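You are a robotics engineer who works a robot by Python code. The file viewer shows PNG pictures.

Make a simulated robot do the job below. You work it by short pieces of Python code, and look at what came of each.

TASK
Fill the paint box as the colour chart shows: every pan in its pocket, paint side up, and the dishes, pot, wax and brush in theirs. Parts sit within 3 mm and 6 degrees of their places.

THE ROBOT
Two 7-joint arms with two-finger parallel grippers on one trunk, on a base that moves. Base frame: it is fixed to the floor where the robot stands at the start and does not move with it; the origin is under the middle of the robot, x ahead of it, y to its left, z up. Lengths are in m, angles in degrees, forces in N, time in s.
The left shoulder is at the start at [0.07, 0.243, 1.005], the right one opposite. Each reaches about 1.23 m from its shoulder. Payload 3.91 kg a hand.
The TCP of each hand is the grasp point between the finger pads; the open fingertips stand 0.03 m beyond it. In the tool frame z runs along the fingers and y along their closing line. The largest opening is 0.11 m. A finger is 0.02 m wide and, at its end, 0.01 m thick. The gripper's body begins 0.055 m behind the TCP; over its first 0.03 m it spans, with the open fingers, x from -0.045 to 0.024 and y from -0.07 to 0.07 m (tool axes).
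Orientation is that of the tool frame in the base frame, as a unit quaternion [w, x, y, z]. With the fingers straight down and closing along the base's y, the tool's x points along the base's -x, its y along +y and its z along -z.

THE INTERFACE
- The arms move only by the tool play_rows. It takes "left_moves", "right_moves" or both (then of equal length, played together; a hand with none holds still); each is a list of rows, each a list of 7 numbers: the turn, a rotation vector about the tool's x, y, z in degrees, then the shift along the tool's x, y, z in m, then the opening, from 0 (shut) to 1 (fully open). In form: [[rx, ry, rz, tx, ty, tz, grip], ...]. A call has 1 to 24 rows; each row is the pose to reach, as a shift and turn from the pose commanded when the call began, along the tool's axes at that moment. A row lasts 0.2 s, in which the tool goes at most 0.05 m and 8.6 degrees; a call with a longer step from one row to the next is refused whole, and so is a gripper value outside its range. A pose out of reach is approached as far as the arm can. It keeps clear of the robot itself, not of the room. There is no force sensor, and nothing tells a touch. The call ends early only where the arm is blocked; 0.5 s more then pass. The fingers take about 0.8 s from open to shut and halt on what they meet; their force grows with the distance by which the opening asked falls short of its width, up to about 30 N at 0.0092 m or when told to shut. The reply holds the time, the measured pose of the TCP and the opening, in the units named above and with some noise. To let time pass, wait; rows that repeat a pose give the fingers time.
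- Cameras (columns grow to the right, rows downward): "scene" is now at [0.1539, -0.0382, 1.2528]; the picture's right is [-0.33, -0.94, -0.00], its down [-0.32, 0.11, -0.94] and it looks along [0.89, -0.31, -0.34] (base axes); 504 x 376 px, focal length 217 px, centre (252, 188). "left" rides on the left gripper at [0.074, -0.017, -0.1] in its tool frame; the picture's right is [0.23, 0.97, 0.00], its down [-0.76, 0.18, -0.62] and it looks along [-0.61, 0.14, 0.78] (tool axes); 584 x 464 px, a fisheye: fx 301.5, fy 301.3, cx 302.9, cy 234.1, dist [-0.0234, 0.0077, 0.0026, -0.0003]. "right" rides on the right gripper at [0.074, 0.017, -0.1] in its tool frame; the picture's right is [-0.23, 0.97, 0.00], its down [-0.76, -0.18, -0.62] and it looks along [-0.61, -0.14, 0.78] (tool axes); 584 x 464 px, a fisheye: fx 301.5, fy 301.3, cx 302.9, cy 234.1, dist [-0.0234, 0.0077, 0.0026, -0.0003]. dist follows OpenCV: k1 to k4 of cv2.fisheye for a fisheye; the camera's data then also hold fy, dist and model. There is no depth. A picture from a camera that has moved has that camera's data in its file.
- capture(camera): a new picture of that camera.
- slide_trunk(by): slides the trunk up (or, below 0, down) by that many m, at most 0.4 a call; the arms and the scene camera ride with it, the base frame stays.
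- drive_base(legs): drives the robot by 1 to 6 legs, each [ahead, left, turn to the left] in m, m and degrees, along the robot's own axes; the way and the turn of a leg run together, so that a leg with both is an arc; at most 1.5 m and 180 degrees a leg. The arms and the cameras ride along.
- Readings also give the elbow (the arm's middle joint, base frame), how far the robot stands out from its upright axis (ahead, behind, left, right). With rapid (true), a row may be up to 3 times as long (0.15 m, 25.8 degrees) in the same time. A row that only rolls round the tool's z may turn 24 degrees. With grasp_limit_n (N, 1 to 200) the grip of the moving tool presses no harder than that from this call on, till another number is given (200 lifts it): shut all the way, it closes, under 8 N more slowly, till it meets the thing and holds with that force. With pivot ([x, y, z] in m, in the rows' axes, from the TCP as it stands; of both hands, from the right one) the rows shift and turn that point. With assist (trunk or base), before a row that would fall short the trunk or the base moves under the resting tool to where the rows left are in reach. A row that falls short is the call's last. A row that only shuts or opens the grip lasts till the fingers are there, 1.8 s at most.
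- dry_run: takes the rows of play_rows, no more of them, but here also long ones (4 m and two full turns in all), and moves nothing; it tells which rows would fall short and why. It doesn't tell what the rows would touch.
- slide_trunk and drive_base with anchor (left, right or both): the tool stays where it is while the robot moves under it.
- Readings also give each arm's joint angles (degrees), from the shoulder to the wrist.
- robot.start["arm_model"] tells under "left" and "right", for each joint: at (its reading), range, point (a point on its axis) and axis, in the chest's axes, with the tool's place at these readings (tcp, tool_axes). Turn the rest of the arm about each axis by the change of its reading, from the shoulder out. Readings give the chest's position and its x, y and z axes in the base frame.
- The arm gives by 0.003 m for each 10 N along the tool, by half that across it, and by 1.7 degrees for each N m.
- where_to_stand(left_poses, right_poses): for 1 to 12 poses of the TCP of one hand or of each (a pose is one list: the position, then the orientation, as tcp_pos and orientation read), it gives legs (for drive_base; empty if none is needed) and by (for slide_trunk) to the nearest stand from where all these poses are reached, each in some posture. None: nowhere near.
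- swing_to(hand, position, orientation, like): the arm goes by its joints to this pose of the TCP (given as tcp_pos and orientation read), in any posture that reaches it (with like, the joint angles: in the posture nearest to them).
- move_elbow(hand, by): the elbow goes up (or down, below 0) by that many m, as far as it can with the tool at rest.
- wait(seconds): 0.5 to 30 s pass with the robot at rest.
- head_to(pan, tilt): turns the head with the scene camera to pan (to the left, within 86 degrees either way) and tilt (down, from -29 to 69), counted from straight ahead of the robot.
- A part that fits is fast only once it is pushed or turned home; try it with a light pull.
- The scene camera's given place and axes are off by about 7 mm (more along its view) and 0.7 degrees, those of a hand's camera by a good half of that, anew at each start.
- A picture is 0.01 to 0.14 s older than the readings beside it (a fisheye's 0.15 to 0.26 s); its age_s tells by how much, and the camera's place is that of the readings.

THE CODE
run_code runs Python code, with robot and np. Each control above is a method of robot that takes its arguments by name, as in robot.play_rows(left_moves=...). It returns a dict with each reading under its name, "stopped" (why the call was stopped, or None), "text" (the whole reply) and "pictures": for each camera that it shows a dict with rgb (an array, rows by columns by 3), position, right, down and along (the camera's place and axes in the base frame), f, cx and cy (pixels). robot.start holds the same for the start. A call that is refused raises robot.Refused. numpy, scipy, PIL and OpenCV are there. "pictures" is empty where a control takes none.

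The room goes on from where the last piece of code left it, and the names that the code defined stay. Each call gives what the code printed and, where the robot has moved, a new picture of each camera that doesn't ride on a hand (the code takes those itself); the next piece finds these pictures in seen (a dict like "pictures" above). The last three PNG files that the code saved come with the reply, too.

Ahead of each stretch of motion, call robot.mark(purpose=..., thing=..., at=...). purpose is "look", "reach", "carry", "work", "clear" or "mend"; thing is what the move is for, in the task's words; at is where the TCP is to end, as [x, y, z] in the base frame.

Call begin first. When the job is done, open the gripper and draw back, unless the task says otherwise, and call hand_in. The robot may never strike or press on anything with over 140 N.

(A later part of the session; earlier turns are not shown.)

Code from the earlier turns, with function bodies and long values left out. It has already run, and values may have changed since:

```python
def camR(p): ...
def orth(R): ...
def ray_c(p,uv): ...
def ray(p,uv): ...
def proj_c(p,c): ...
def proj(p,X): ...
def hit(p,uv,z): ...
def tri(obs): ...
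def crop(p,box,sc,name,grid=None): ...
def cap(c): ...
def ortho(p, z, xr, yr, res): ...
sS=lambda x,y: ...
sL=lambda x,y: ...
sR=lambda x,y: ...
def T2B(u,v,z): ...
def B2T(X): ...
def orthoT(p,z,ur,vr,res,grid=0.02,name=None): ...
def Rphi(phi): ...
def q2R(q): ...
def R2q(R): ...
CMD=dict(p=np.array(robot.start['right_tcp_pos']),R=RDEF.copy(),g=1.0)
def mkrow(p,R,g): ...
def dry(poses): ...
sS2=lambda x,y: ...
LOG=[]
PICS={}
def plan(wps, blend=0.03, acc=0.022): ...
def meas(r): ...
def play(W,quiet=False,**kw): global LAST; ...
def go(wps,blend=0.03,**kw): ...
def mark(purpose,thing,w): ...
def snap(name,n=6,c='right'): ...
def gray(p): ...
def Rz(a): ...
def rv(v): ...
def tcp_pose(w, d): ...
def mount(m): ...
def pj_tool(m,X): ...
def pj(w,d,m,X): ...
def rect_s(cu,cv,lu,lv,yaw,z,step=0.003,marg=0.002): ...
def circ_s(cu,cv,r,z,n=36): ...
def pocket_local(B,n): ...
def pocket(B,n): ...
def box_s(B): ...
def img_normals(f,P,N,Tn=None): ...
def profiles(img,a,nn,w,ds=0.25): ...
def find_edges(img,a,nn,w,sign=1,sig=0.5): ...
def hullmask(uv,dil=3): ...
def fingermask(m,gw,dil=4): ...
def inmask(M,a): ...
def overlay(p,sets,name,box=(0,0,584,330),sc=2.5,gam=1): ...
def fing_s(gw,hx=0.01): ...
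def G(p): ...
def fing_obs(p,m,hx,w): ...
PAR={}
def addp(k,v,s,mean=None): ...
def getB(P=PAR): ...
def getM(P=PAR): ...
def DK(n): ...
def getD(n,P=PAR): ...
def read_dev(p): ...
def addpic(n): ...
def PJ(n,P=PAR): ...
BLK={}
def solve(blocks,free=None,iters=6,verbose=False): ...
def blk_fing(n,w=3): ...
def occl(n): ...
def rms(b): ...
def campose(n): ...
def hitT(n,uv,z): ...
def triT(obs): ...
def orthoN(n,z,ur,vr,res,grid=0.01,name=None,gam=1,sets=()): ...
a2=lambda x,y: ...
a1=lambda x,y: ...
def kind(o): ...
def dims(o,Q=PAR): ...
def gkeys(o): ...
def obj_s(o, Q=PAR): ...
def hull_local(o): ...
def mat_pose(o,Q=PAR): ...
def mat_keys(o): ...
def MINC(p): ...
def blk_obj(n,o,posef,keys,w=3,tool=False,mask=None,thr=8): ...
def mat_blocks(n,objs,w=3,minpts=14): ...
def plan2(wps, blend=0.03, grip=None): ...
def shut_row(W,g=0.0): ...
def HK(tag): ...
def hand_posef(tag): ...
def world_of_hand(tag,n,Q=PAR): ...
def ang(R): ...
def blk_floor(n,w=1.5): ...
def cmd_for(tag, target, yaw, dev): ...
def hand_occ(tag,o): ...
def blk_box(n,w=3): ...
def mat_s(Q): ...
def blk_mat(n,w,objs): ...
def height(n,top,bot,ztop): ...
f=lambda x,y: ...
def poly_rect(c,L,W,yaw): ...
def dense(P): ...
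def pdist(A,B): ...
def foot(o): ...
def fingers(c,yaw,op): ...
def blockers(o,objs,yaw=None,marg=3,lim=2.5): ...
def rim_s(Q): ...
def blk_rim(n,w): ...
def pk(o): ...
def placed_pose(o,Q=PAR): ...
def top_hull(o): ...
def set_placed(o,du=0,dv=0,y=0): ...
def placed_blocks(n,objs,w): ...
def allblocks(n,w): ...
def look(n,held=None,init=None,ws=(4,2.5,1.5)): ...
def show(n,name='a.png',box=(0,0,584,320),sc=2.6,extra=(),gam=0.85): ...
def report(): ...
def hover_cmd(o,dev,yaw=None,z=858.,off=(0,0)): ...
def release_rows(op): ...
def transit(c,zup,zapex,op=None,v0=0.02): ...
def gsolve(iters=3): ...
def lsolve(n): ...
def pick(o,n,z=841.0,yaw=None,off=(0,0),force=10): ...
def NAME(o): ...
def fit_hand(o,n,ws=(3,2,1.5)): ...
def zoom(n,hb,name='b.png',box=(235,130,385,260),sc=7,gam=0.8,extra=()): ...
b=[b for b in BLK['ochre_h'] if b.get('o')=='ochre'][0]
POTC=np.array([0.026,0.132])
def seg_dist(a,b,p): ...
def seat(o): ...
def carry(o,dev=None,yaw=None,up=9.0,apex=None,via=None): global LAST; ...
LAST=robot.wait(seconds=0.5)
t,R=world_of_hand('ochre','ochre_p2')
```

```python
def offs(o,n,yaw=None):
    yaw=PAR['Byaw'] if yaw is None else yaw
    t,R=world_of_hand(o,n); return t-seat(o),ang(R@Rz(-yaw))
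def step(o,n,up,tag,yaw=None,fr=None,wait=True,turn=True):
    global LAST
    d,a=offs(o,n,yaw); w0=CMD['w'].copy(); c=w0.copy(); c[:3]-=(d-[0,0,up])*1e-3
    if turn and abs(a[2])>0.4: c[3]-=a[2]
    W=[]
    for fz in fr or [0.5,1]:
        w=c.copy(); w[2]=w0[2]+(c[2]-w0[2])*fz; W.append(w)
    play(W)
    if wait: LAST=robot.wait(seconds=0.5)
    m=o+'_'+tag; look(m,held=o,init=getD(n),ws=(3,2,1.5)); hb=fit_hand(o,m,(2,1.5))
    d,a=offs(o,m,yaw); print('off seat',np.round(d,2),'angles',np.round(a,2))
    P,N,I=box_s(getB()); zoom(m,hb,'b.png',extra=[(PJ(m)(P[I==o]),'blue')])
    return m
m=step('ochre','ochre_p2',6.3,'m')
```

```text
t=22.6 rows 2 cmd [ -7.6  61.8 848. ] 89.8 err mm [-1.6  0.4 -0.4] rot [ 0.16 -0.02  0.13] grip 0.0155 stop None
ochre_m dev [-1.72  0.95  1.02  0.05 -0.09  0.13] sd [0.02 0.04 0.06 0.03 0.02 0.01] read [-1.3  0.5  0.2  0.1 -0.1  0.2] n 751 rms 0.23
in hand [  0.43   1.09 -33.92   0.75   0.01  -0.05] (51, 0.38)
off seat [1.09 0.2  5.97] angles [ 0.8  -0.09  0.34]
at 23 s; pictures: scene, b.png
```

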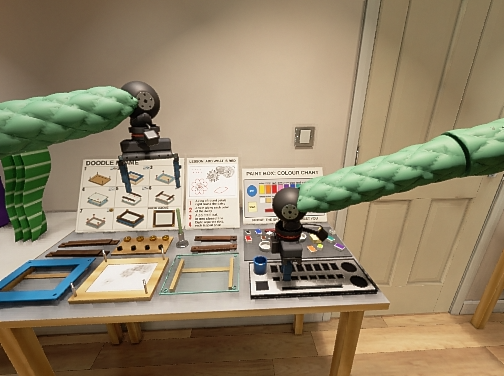

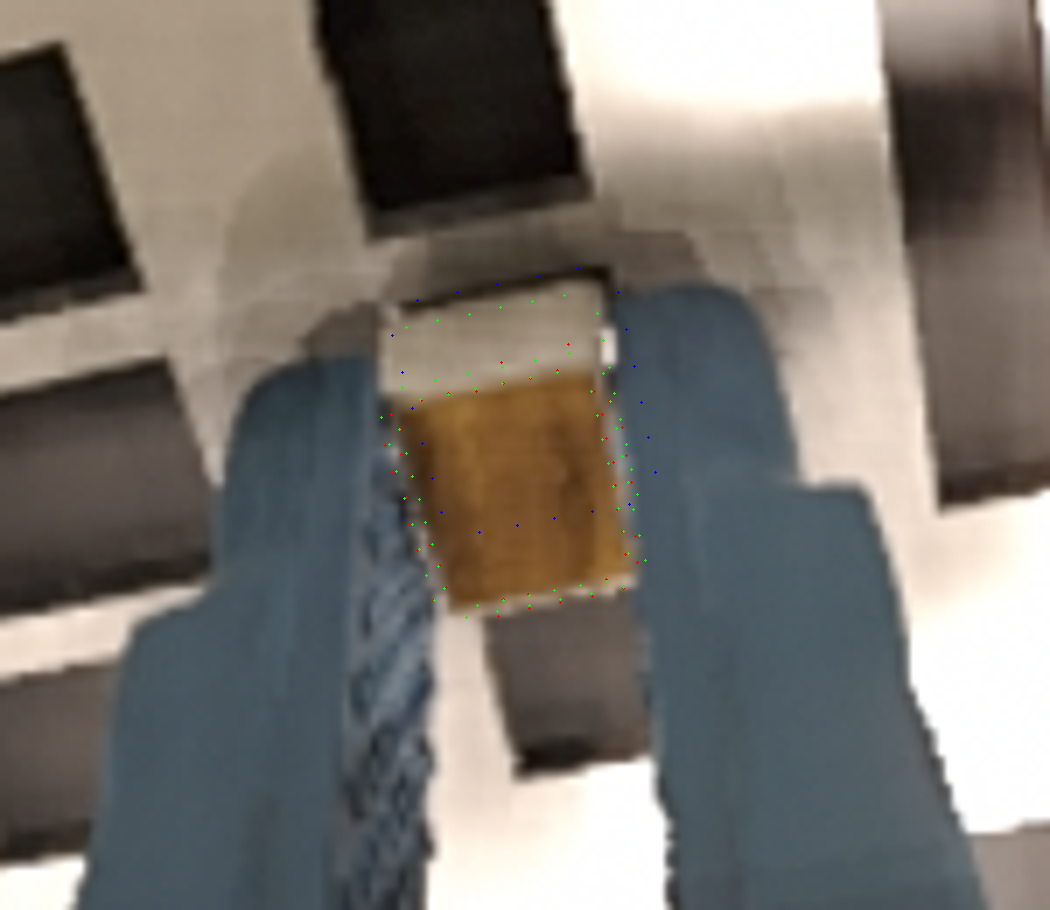

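```python
m=step('ochre',m,0.5,'s',fr=[0.03,0.35,1],wait=False)
```

```text
t=24.2 rows 3 cmd [ -8.6  61.6 842.5] 89.8 err mm [-2.   1.4  0. ] rot [ 0.16 -0.02  0.13] grip 0.0155 stop None
ochre_s dev [-1.68  1.38  2.19  0.03 -0.07  0.12] sd [0.02 0.04 0.06 0.04 0.02 0.01] read [-1.6  1.5  0.6  0.1  0.   0.1] n 728 rms 0.23
in hand [  0.4    1.08 -33.92   0.98   0.01  -0.26] (55, 0.4)
off seat [0.   0.41 1.67] angles [ 1.   -0.07  0.11]
at 24 s; pictures: scene, b.png
```

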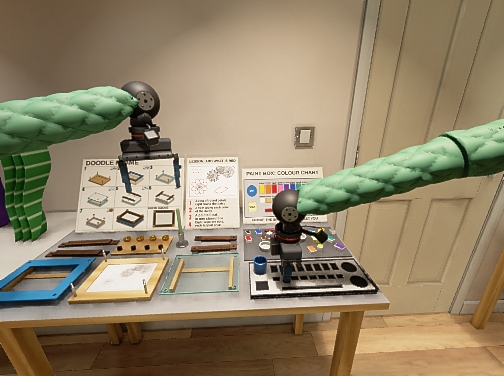

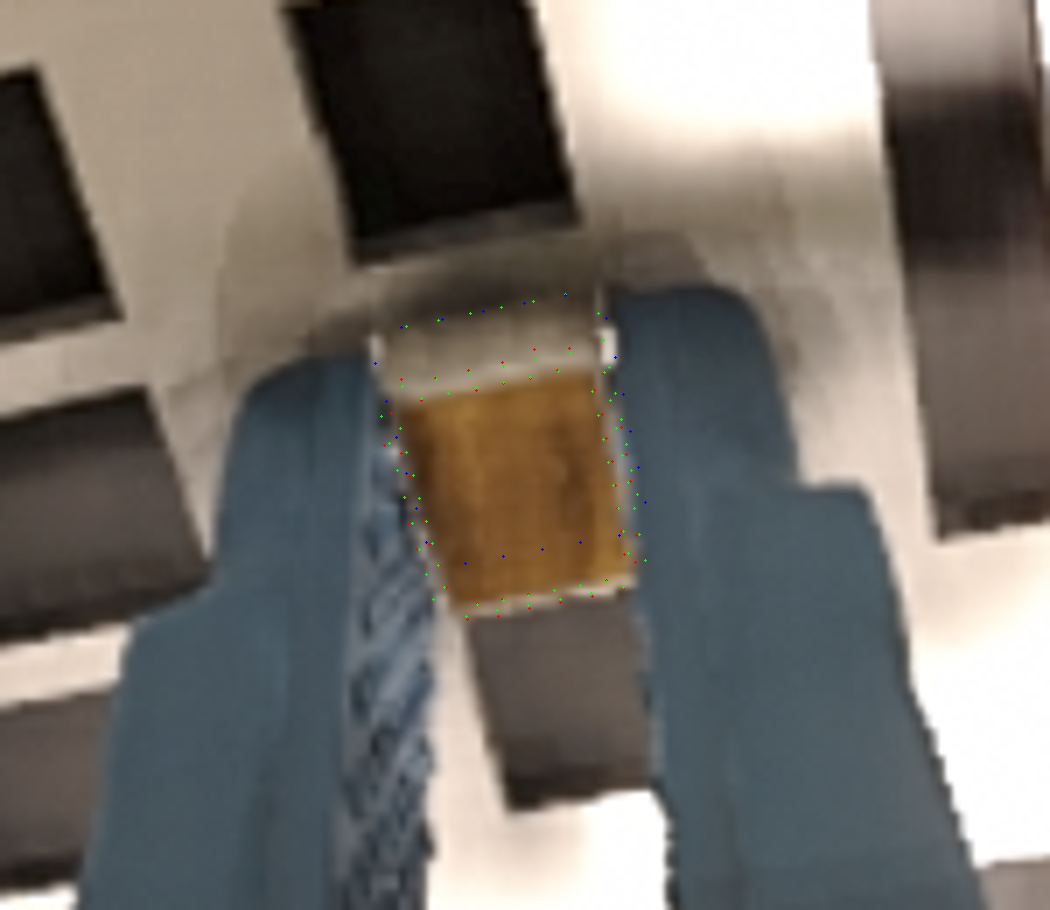

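```python
def soft_end(W,c):
    # the last millimetres in two slow rows
    a=W[-1].copy(); a[:4]=c[:4]; a[2]+=0.001; b=a.copy(); b[2]-=0.001
    return np.vstack([W,a,b])
def leave_to(prev,o,op=None,yaw=None,rel=0.0048,dev=None,apex=None,via=None,off=(0,0),z=857.,last=None):
    global LAST
    w=CMD['w'].copy(); w[4]=LAST['right_grip_width']+rel
    if prev!='brush':
        d,a=offs(prev,last); set_placed(prev,d[0],d[1],0)
    mark('clear',NAME(prev),w[:3]+[0,0,0.02]); play([w],quiet=True)
    op=(dims(o)[0]+7.5)*1e-3 if op is None else op
    dev=np.array([-1.6,1.5,0.8,0,0,0.1]) if dev is None else np.array(dev)
    c=hover_cmd(o,dev,yaw,z,off)
    if apex is None: apex=0.892 if seg_dist(w,c,POTC)<0.06 and via is None else 0.872
    wps=[(w[0],w[1],apex,w[3],0,0.025)]
    if via is not None: wps.append((via[0],via[1],apex,(w[3]+c[3])/2,0,0.045))
    wps+=[(c[0],c[1],max(apex-0.004,0.87),c[3],0,0.045),(c[0],c[1],c[2]+0.002,c[3],0,0.014)]
    W=plan2(wps,blend=[0.014]+([0.04] if via is not None else [])+[0.014])
    i=np.argmax(W[:,2]>0.858)
    if abs(op-w[4])>=0.0035: W[i+1:,4]=op
    e=W[-1].copy(); e[2]=c[2]; W=np.vstack([W,e])
    mark('reach',NAME(o),c-[0,0,0.016,0]); play(W)
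    n=o+'_h'; look(n); lsolve(n); show(n)
    print(o,np.round([PAR[k] for k in mat_keys(o)],2),'| placed',prev,np.round([PAR[k] for k in pk(prev)],2) if prev!='brush' else '',[rms(b) for b in BLK[n] if b.get('o') in(prev,o)])
    return n
BLK.pop('ochre_p')
n=leave_to('ochre','yellow',last=m)
```

```text
t=27.2 rows 11 cmd [ 232.3 -126.1  856.2] 57.6 err mm [-1.6  2.5 -0.2] rot [-0.12  0.32 -0.16] grip 0.0386 stop None
yellow_h dev [-0.61  3.54 -0.47  0.17  0.32  0.03] sd [0.05 0.05 0.08 0.05 0.05 0.02] read [-1.9  2.7 -0.3 -0.2  0.4 -0.1] n 466 rms 0.37
yellow [ 230.63 -124.57  -32.13  807.48] | placed ochre [0.   0.41 0.   0.  ] [(80, 0.25)]
at 27 s; pictures: scene, a.png
```

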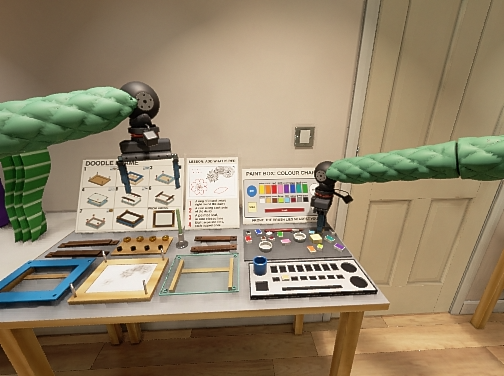

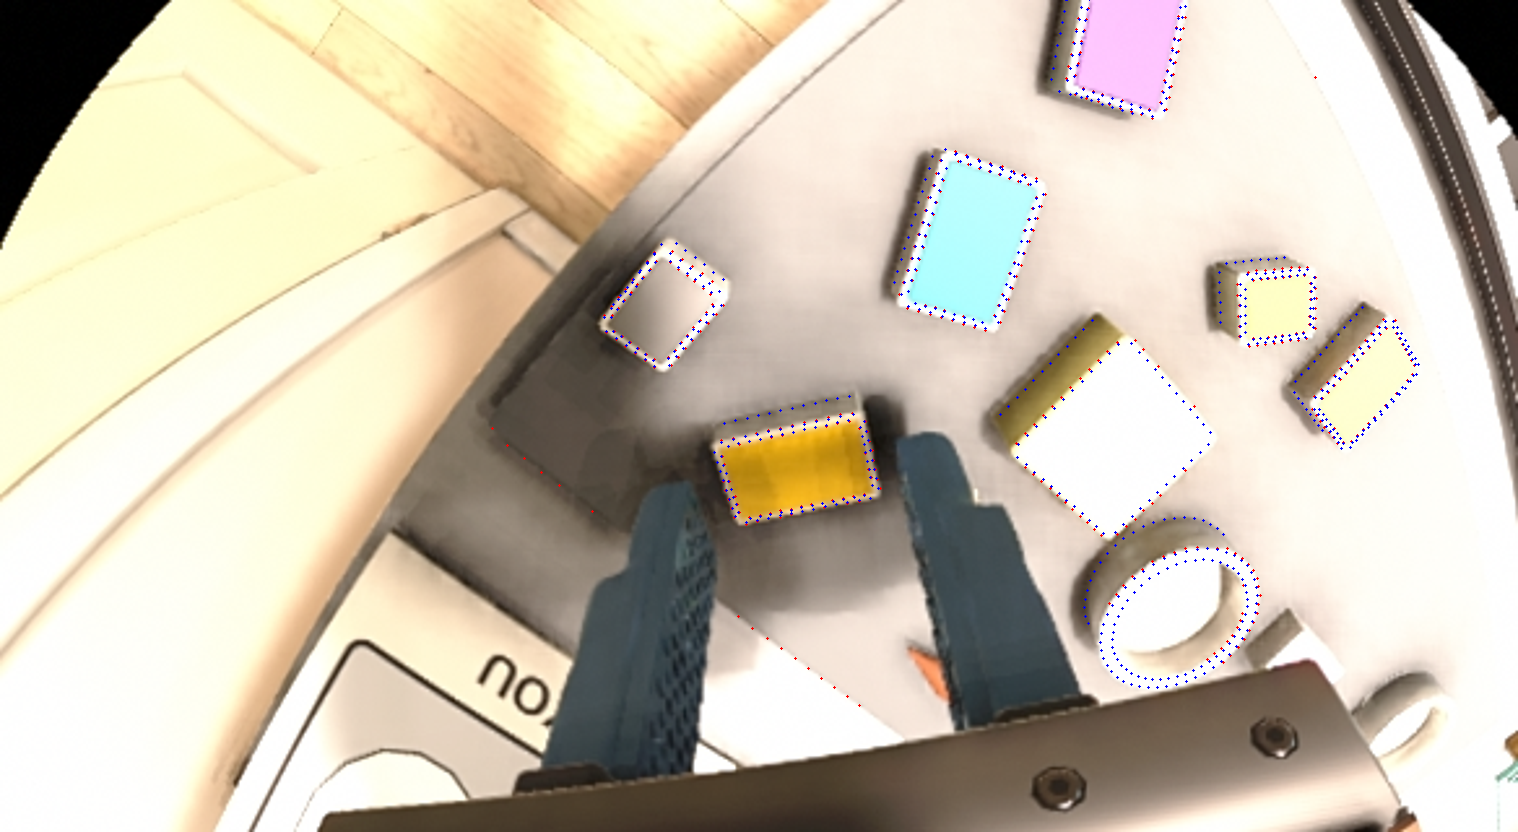

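```python
gsolve()
def carry(o,dev=None,yaw=None,up=7.0,apex=None,via=None):
    global LAST
    yaw=PAR['Byaw'] if yaw is None else yaw
    dev=np.array([-1.4,1.6,0.9,0,0.0,0.1]) if dev is None else np.array(dev)
    c=cmd_for(o,seat(o)+[0,0,up],yaw,dev); w0=CMD['w'].copy()
    if apex is None: apex=0.897 if seg_dist(w0,c,POTC)<0.06 and via is None else 0.876
    mark('carry',NAME(o),c-[0,0,up*1e-3,0])
    wps=[(w0[0],w0[1],apex,w0[3],0,0.03)]
    if via is not None: wps.append((via[0],via[1],apex,(w0[3]+c[3])/2,0,0.045))
    wps+=[(c[0],c[1],apex,c[3],0,0.045),(c[0],c[1],c[2]+0.005,c[3],0,0.012)]
    W=soft_end(plan2(wps,blend=[0.014]+([0.04] if via is not None else [])+[0.014]),c)
    play(W); LAST=robot.wait(seconds=0.5)
    n=o+'_p'; look(n,held=o); lsolve(n); hb=fit_hand(o,n)
    d,a=offs(o,n,yaw); print('off seat',np.round(d,2),'angles',np.round(a,2))
    P,N,I=box_s(getB()); zoom(n,hb,'b.png',extra=[(PJ(n)(P[I==o]),'blue')]); show(n,'a.png')
    return n
hb=pick('yellow','yellow_h'); zoom('yellow_g',hb,'c.png')
assert 0.029<LAST['right_grip_width']<0.032
n=carry('yellow',apex=0.876,up=8)
```

```text
correction mm [ -0.94  -2.02 -14.69] deg 0.21
t=29.6 rows 5 cmd [ 231.4 -128.1  841.5] 57.8 err mm [-1.6  0.9  1.8] rot [0.   0.   0.25] grip 0.0308 stop None
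yellow_g dev [-2.23  2.98  0.38 -0.02  0.05  0.26] sd [0.04 0.04 0.09 0.05 0.05 0.02] read [-1.9  1.6  1.6 -0.   0.   0.3] n 384 rms 0.24
in hand [ -0.03   1.73 -34.6    0.28   0.16  -0.28] (80, 0.28)
tip above mat 7.87
t=32.4 rows 12 cmd [ 32.8  85.9 850.7] 89.7 err mm [-1.5  1.9 -0.1] rot [ 0.07 -0.09  0.09] grip 0.0303 stop None
yellow_p dev [-2.16  1.16  1.05  0.03 -0.03  0.12] sd [0.03 0.04 0.04 0.03 0.02 0.01] read [-1.7  1.6  1.1  0.1 -0.   0.1] n 805 rms 0.18
in hand [  0.16   1.72 -34.52   0.4   -0.1    0.12] (66, 0.46)
off seat [-0.56 -0.44  8.22] angles [ 0.44 -0.13  0.42]
at 33 s; pictures: scene, c.png, b.png, a.png
```

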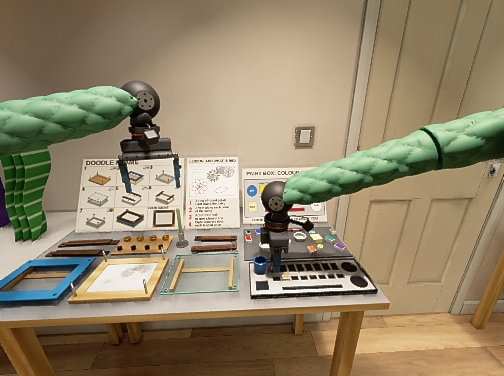

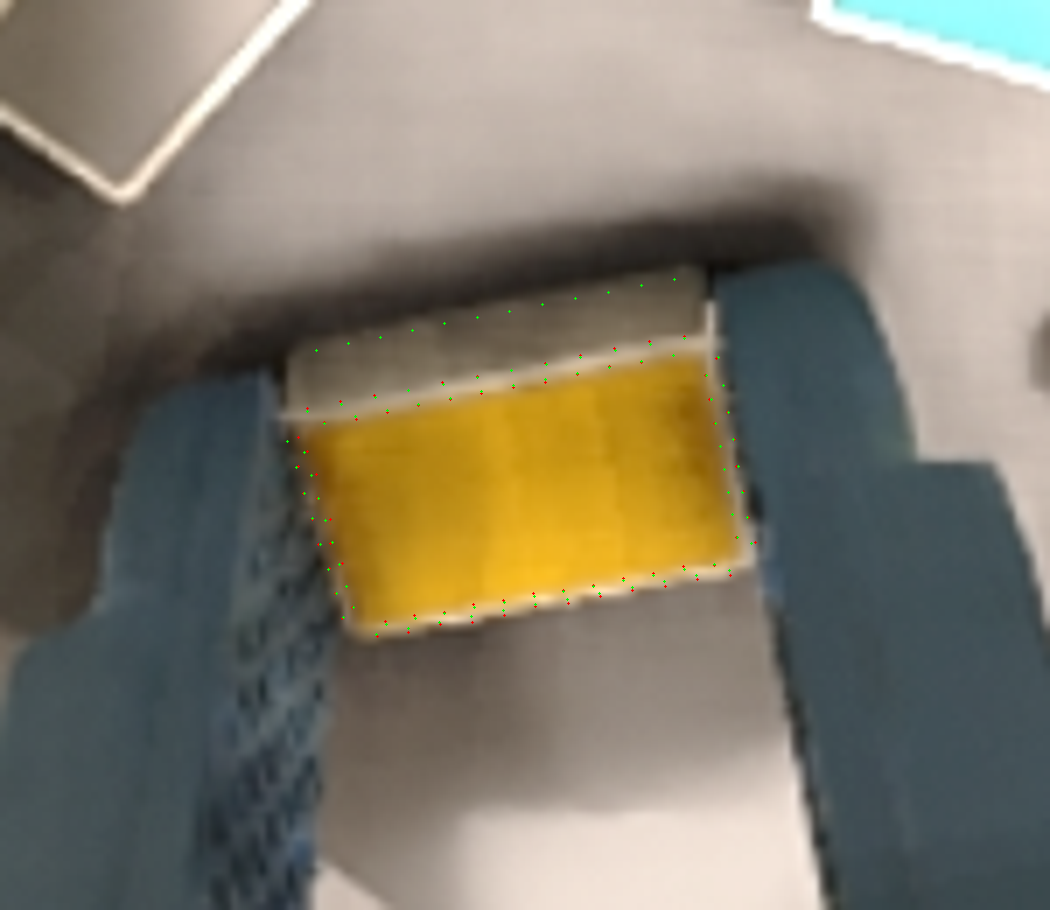

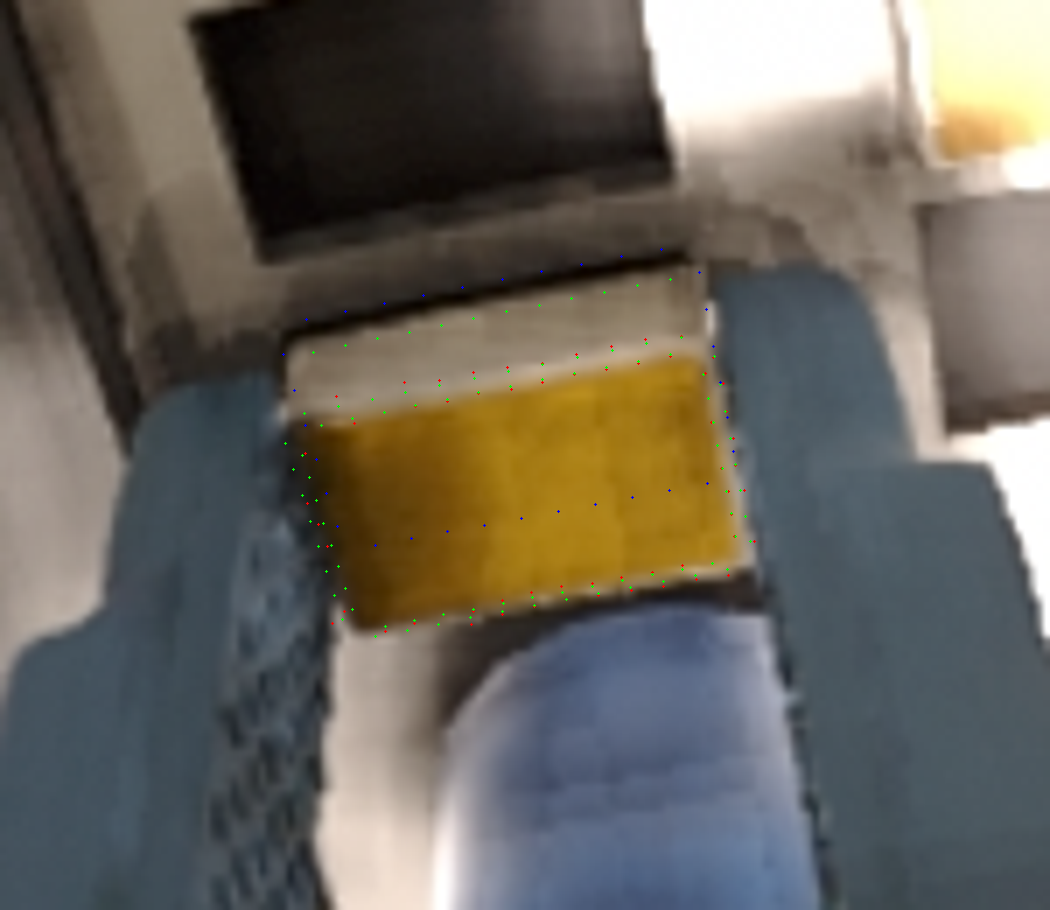

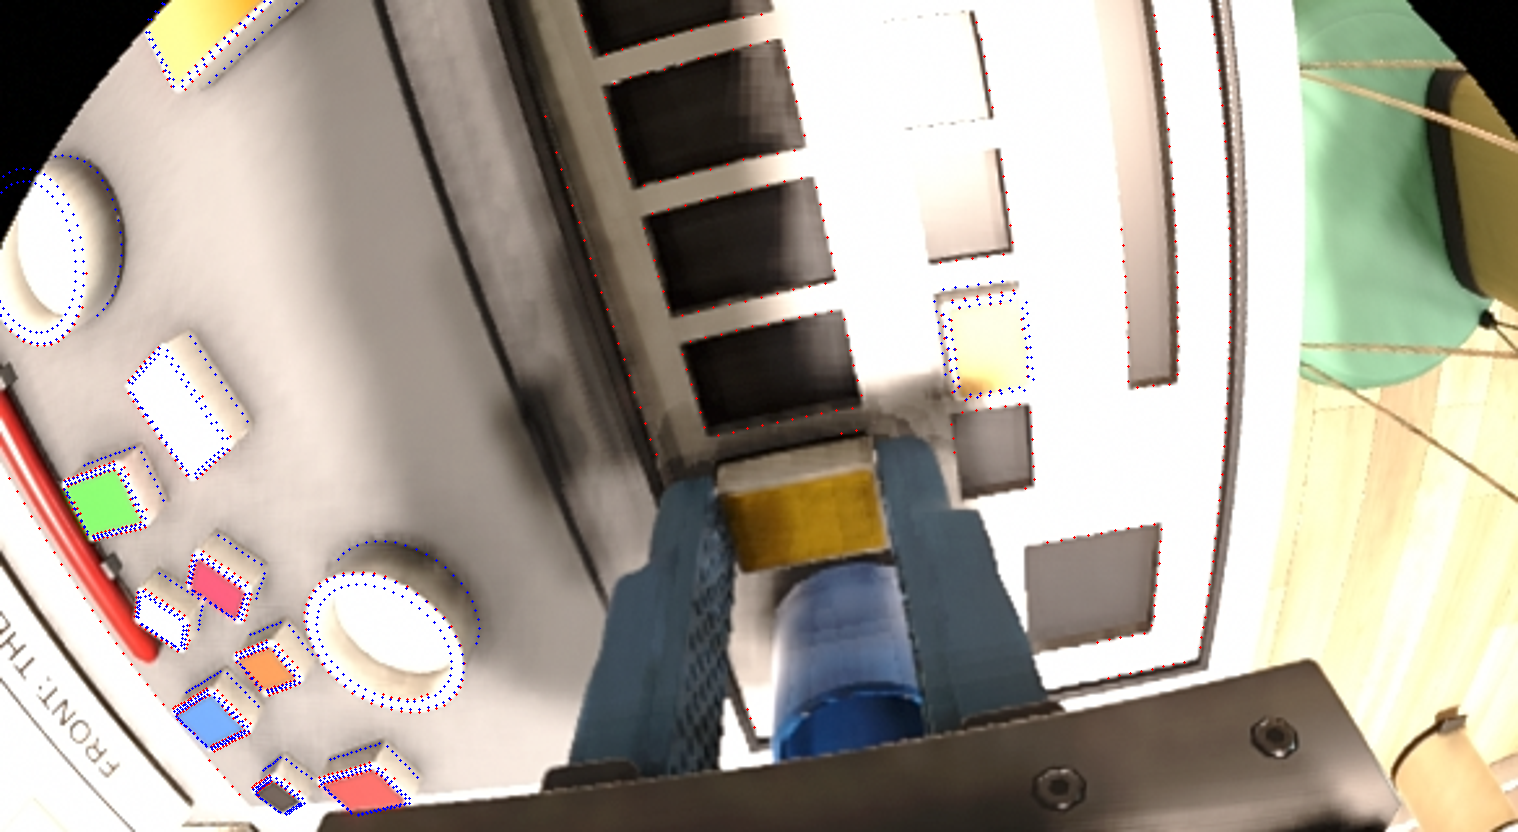

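```python
report()
m=step('yellow',n,6.0,'m')
```

```text
zmat 807.29 | Hpan 9.19 | LF 30.64 | LH 15.64 | W 19.62 | rim 0.99 | dzp 0.38 | bo 0.87 | bp 0.47 | Hwax 14.75 | Wwax 32.98 | Hdish 13.74 | Rdish 22.37 | Hpot 39.83 | Rpot 19.68 | Ridish 19.32 | Ripot 16.89 | m0 2.98 | m1 -3.04 | m2 -2.22 | m3 -0.29 | m4 0.17 | m5 -0.29 | Bu -2.77 | Bv -1.37 | Bz 812.27 | Byaw -0.52 | Bpitch 25.97 | BuF 33.29 | BuH -7.81 | BlF 32.11 | BlH 17.01 | BwP 21.07 | Bwaxu -29.80 | Bwaxv 132.83 | Bwax 34.89 | Bbru -43.80 | Bbrv -0.00 | Bbrl 162.93 | Bbrw 12.55 | Bpotu 28.28 | Bpotv 133.16 | Bpotr 20.38 | Bdu1 28.45 | Bdu2 -29.68 | Bdv -133.20 | Bdr 23.01 | Ru0 -61.71 | Ru1 60.07 | Rv0 -163.71 | Rv1 162.70 | Mu0 85.31 | Mu1 276.23 | Mv0 -178.33 | Mv1 178.67 | Mz 804.02 | My -0.50 | depth 5.19 | bb 0.26 | bb0 0.48 | gap 1.19 | lift 1.71
t=33.8 rows 2 cmd [ 33.3  86.3 848.5] 89.2 err mm [-2.   1.4  1. ] rot [ 0.16 -0.02  0.09] grip 0.0303 stop None
yellow_m dev [-2.11  1.24  0.4   0.07  0.04  0.05] sd [0.03 0.04 0.04 0.03 0.02 0.01] read [-1.6  1.4  0.4  0.1  0.1  0.1] n 753 rms 0.19
in hand [  0.12   1.73 -34.55   0.38  -0.01   0.06] (70, 0.4)
off seat [-0.    0.11  5.32] angles [ 0.45  0.03 -0.13]
at 34 s; pictures: scene, b.png
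```

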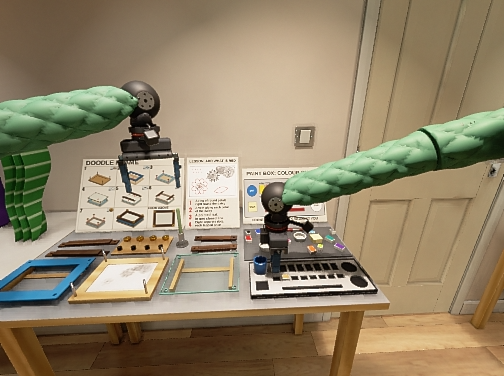

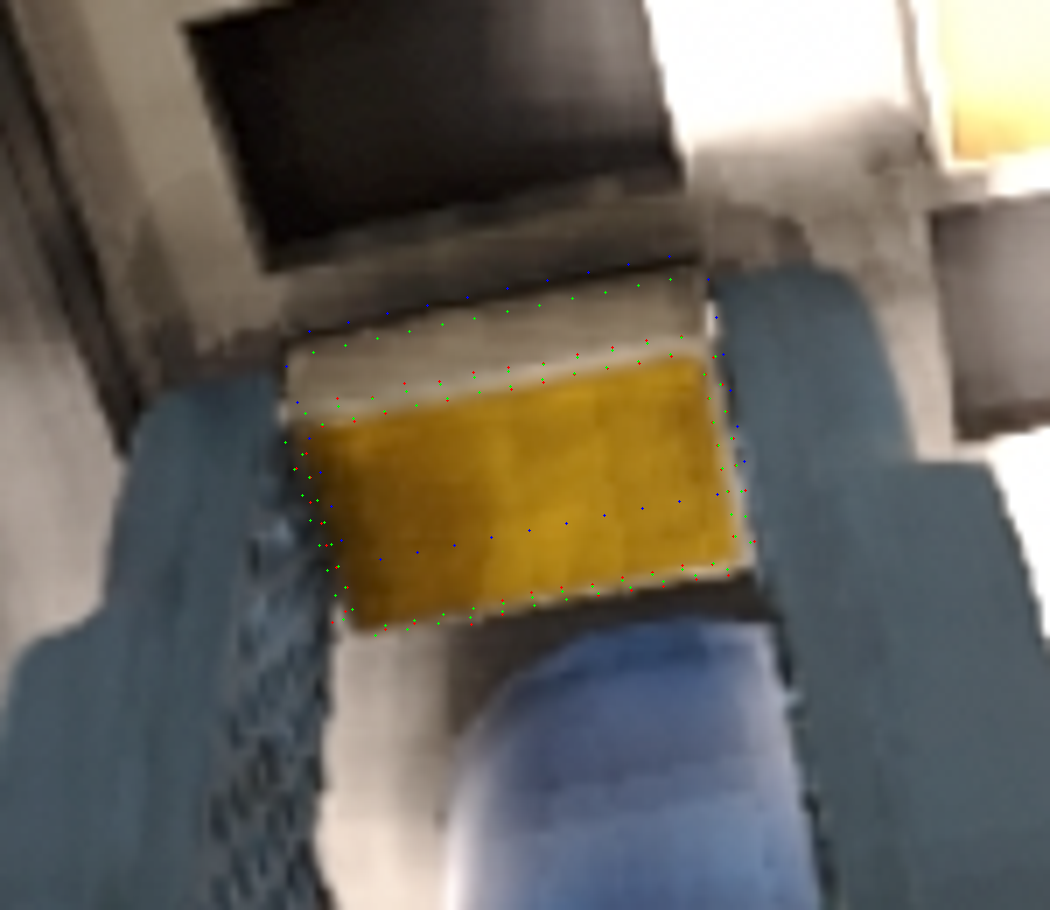

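```python
m=step('yellow',m,0.5,'s',fr=[0.35,0.8,1],wait=False)
def seated(o,m,lim=2.0):
    d,a=offs(o,m); d1,d2=read_dev(PICS[m]); ok=d[2]<lim and np.abs(d[:2]).max()<1.2 and np.abs(a).max()<3
    print('seated' if ok else 'NOT SEATED'); return ok
assert seated('yellow',m)
BLK.pop('yellow_m'); BLK.pop('yellow_s'); BLK.pop('ochre_m'); BLK.pop('ochre_s')
n=leave_to('yellow','orange',last=m,apex=0.872)
```

```text
t=35.1 rows 3 cmd [ 33.3  86.2 843.7] 89.2 err mm [-2.6  1.3  1. ] rot [0.09 0.07 0.09] grip 0.0303 stop None
yellow_s dev [-2.03  1.38  4.22  0.03 -0.01  0.06] sd [0.03 0.03 0.04 0.03 0.02 0.01] read [-1.8  1.6  0.8  0.1  0.1  0.1] n 791 rms 0.19
in hand [  0.12   1.82 -34.51   1.13  -0.07   0.22] (66, 0.32)
off seat [0.1  0.2  4.37] angles [ 1.15 -0.09  0.04]
NOT SEATED
Traceback (most recent call last):
  File "code38", line 6, in <module>
    assert seated('yellow',m)
           ~~~~~~^^^^^^^^^^^^
AssertionError
at 35 s; pictures: scene, b.png
```

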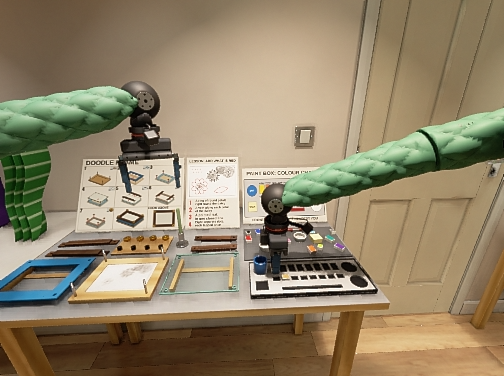

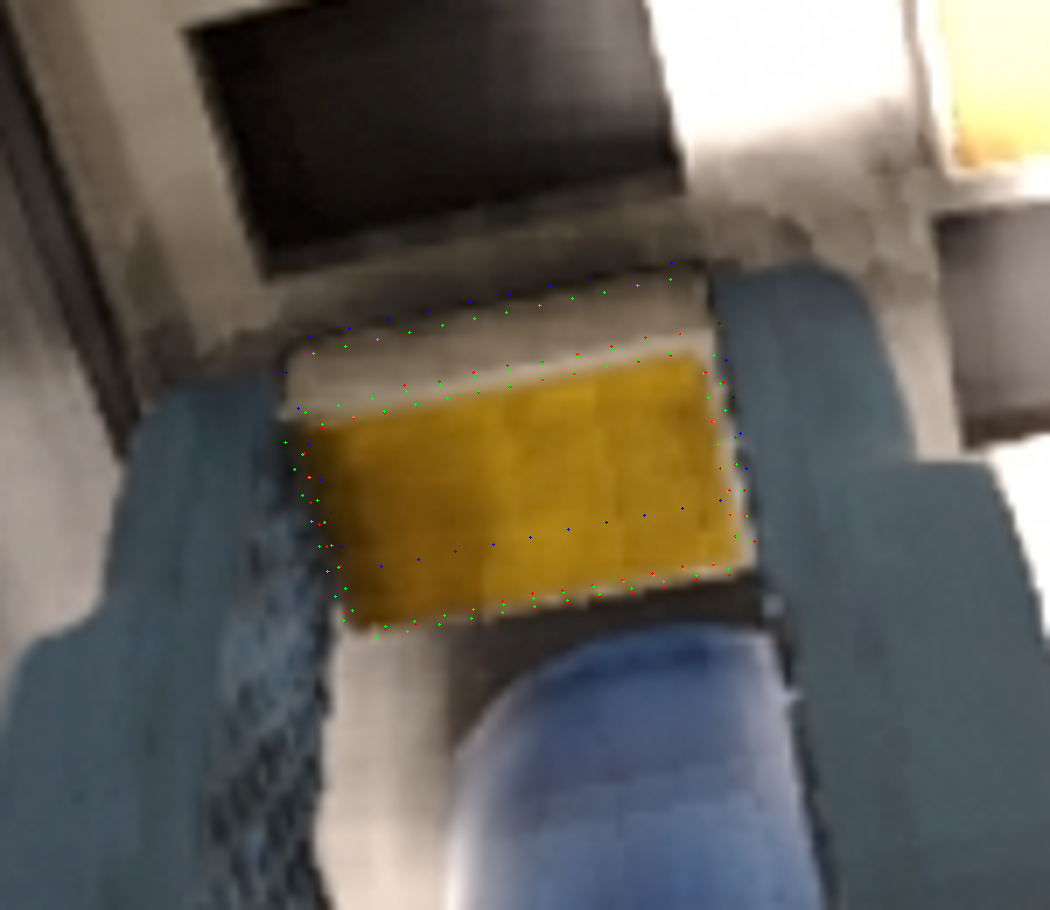

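```python
print(PICS['yellow_s']['age_s'])
LAST=robot.wait(seconds=0.5)
look('yellow_s2',held='yellow',init=getD('yellow_m'),ws=(4,3,2,1.5)); hb=fit_hand('yellow','yellow_s2'); print(offs('yellow','yellow_s2')); zoom('yellow_s2',hb)
```

```text
0.227
yellow_s2 dev [-1.84  1.26  0.83  0.05  0.03  0.05] sd [0.03 0.03 0.04 0.04 0.02 0.01] read [-1.9  1.6  0.7  0.1  0.   0.1] n 711 rms 0.20
in hand [  0.14   1.8  -34.5    0.98  -0.03  -0.02] (71, 0.25)
(array([0.2847, 0.0756, 0.9872]), array([ 1.0284, -0.0103, -0.2143]))
at 36 s; pictures: scene, b.png
```

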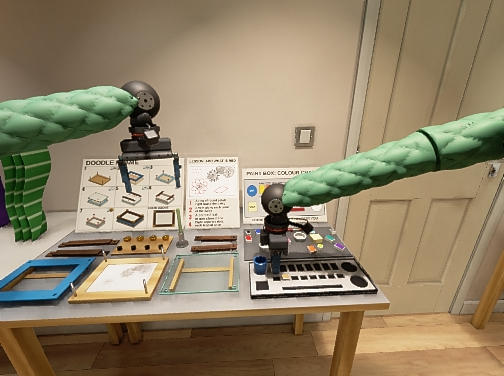

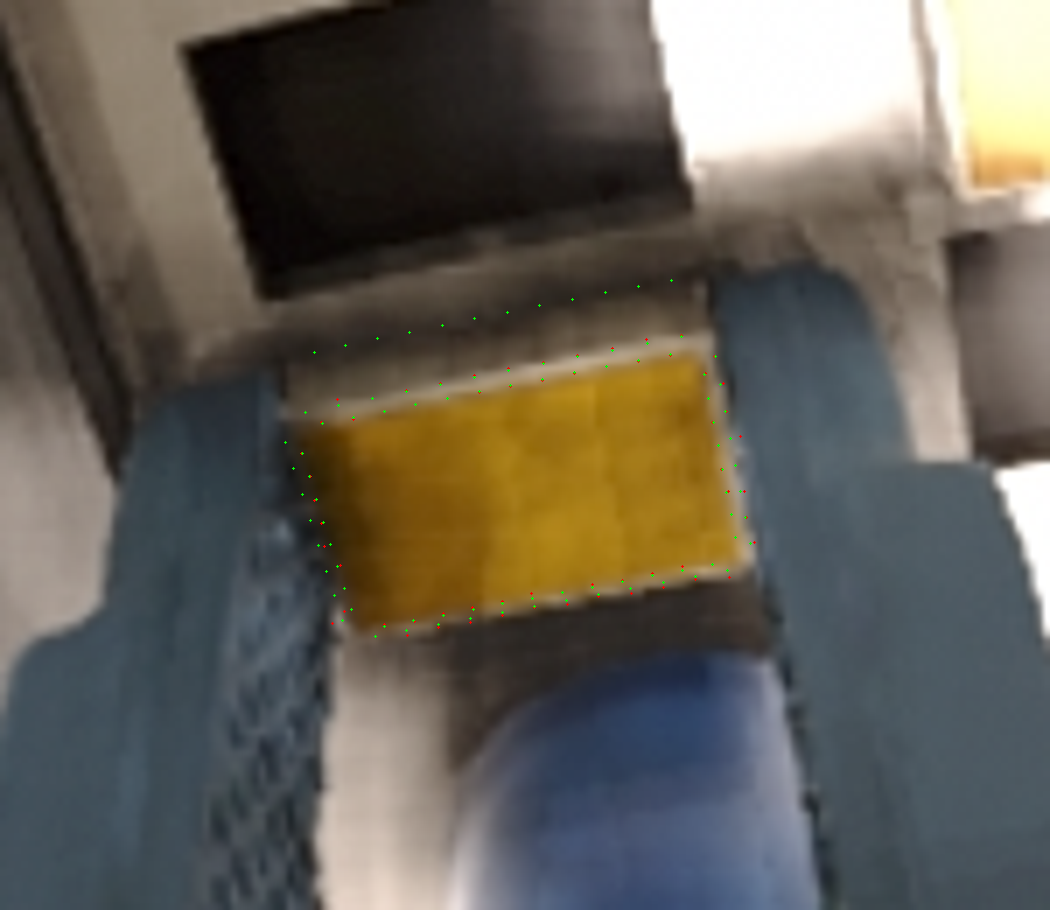

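```python
m='yellow_s2'
for k in ['yellow_m','yellow_s','ochre_m','ochre_s']: BLK.pop(k)
n=leave_to('yellow','orange',last=m,apex=0.872)
```

```text
t=38.1 rows 7 cmd [116.8 -52.  856.2] 99.6 err mm [-2.  -0.1  0.2] rot [-0.09 -0.08 -0.25] grip 0.0354 stop None
orange_h dev [-2.1   1.01  0.36  0.1   0.04 -0.13] sd [0.03 0.03 0.03 0.03 0.02 0.01] read [-1.7  0.6  0.3 -0.1 -0.1 -0.2] n 844 rms 0.31
orange [115.21 -50.5    9.75 807.29] | placed yellow [0.28 0.08 0.   0.  ] [(68, 0.4)]
at 38 s; pictures: scene, a.png
```

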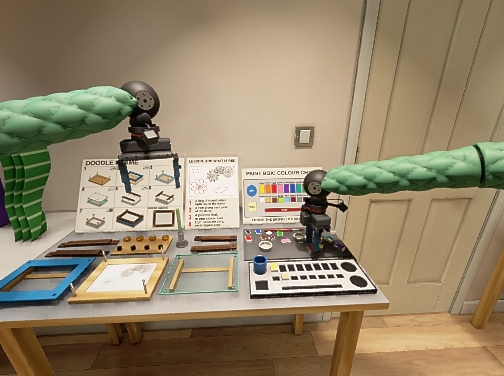

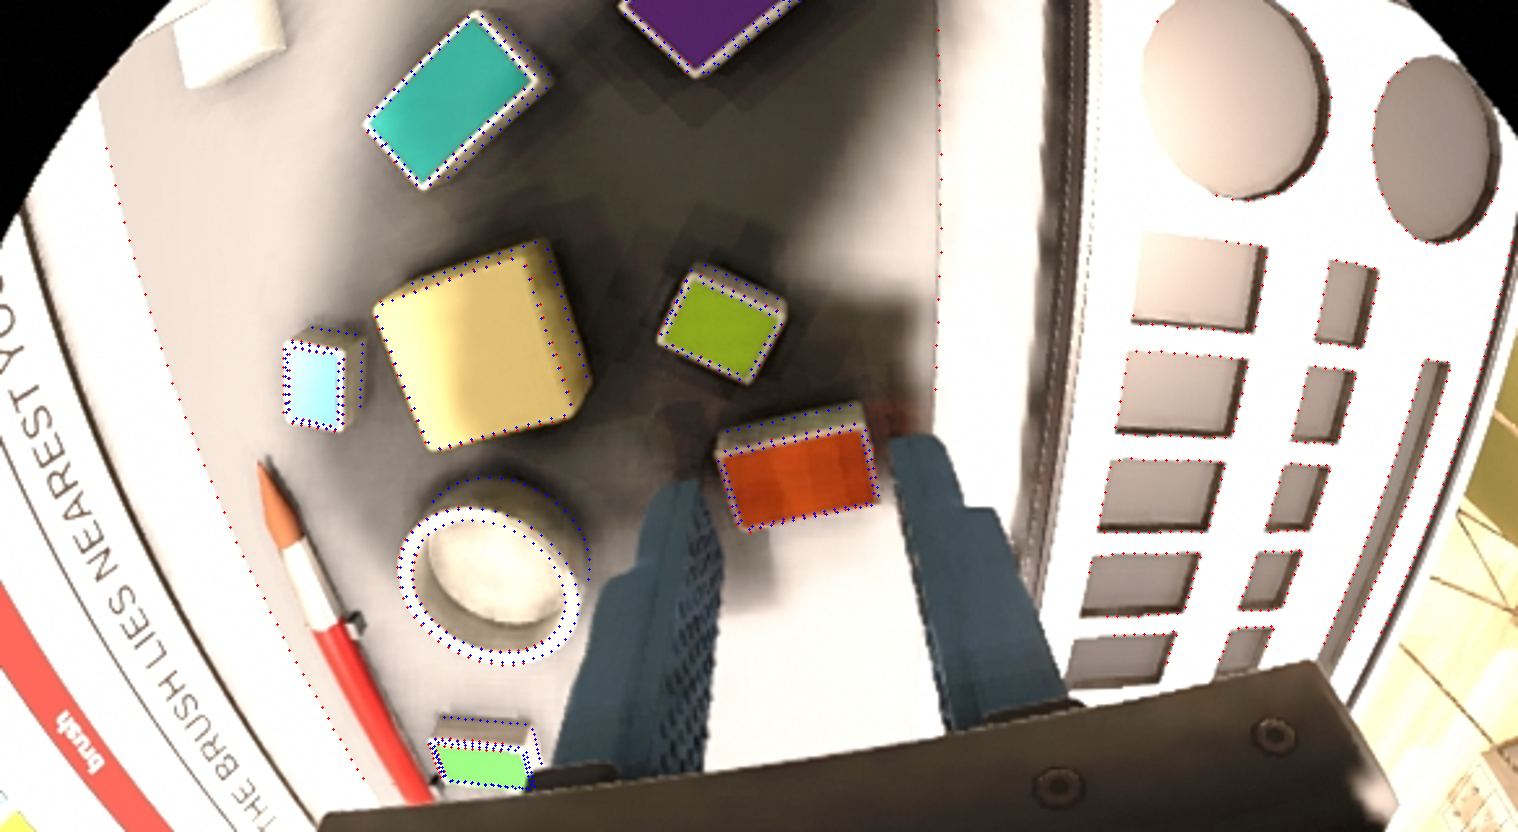

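```python
def pick_carry(o,apex=0.876,wmin=None,**kw):
    hb=pick(o,o+'_h',**kw); zoom(o+'_g',hb,'c.png')
    assert abs(LAST['right_grip_width']*1e3-dims(o)[0])<1.6
    return carry(o,apex=apex,up=7.5,dev=[-1.9,1.3,0.9,0,0,0.1])
n=pick_carry('orange')
```

```text
correction mm [  0.5    0.49 -15.57] deg 0.28
t=39.9 rows 5 cmd [117.3 -51.5 840.6] 99.9 err mm [-0.8  0.3  1.4] rot [ 0.09  0.08 -0.04] grip 0.0304 stop None
orange_g dev [-1.01  1.7   0.88  0.18  0.31  0.11] sd [0.03 0.03 0.03 0.03 0.02 0.01] read [-0.7  0.7  1.5  0.1  0.2  0. ] n 710 rms 0.32
in hand [  0.16   0.32 -34.06   1.78  -0.25  -0.19] (70, 0.35)
tip above mat 7.49
t=42.0 rows 9 cmd [ 32.9  61.6 849.7] 89.6 err mm [-0.8  1.7  0.3] rot [ 0.16 -0.02  0.17] grip 0.0302 stop None
orange_p dev [-2.36  2.06  0.53 -0.01  0.02  0.18] sd [0.03 0.04 0.05 0.04 0.02 0.01] read [-2.   1.2  1.   0.1  0.1  0.2] n 702 rms 0.32
in hand [  0.17   0.18 -34.11   1.36  -0.17  -0.23] (69, 0.45)
off seat [-0.45  0.63  7.13] angles [ 1.38 -0.14  0.04]
at 43 s; pictures: scene, c.png, b.png, a.png
```

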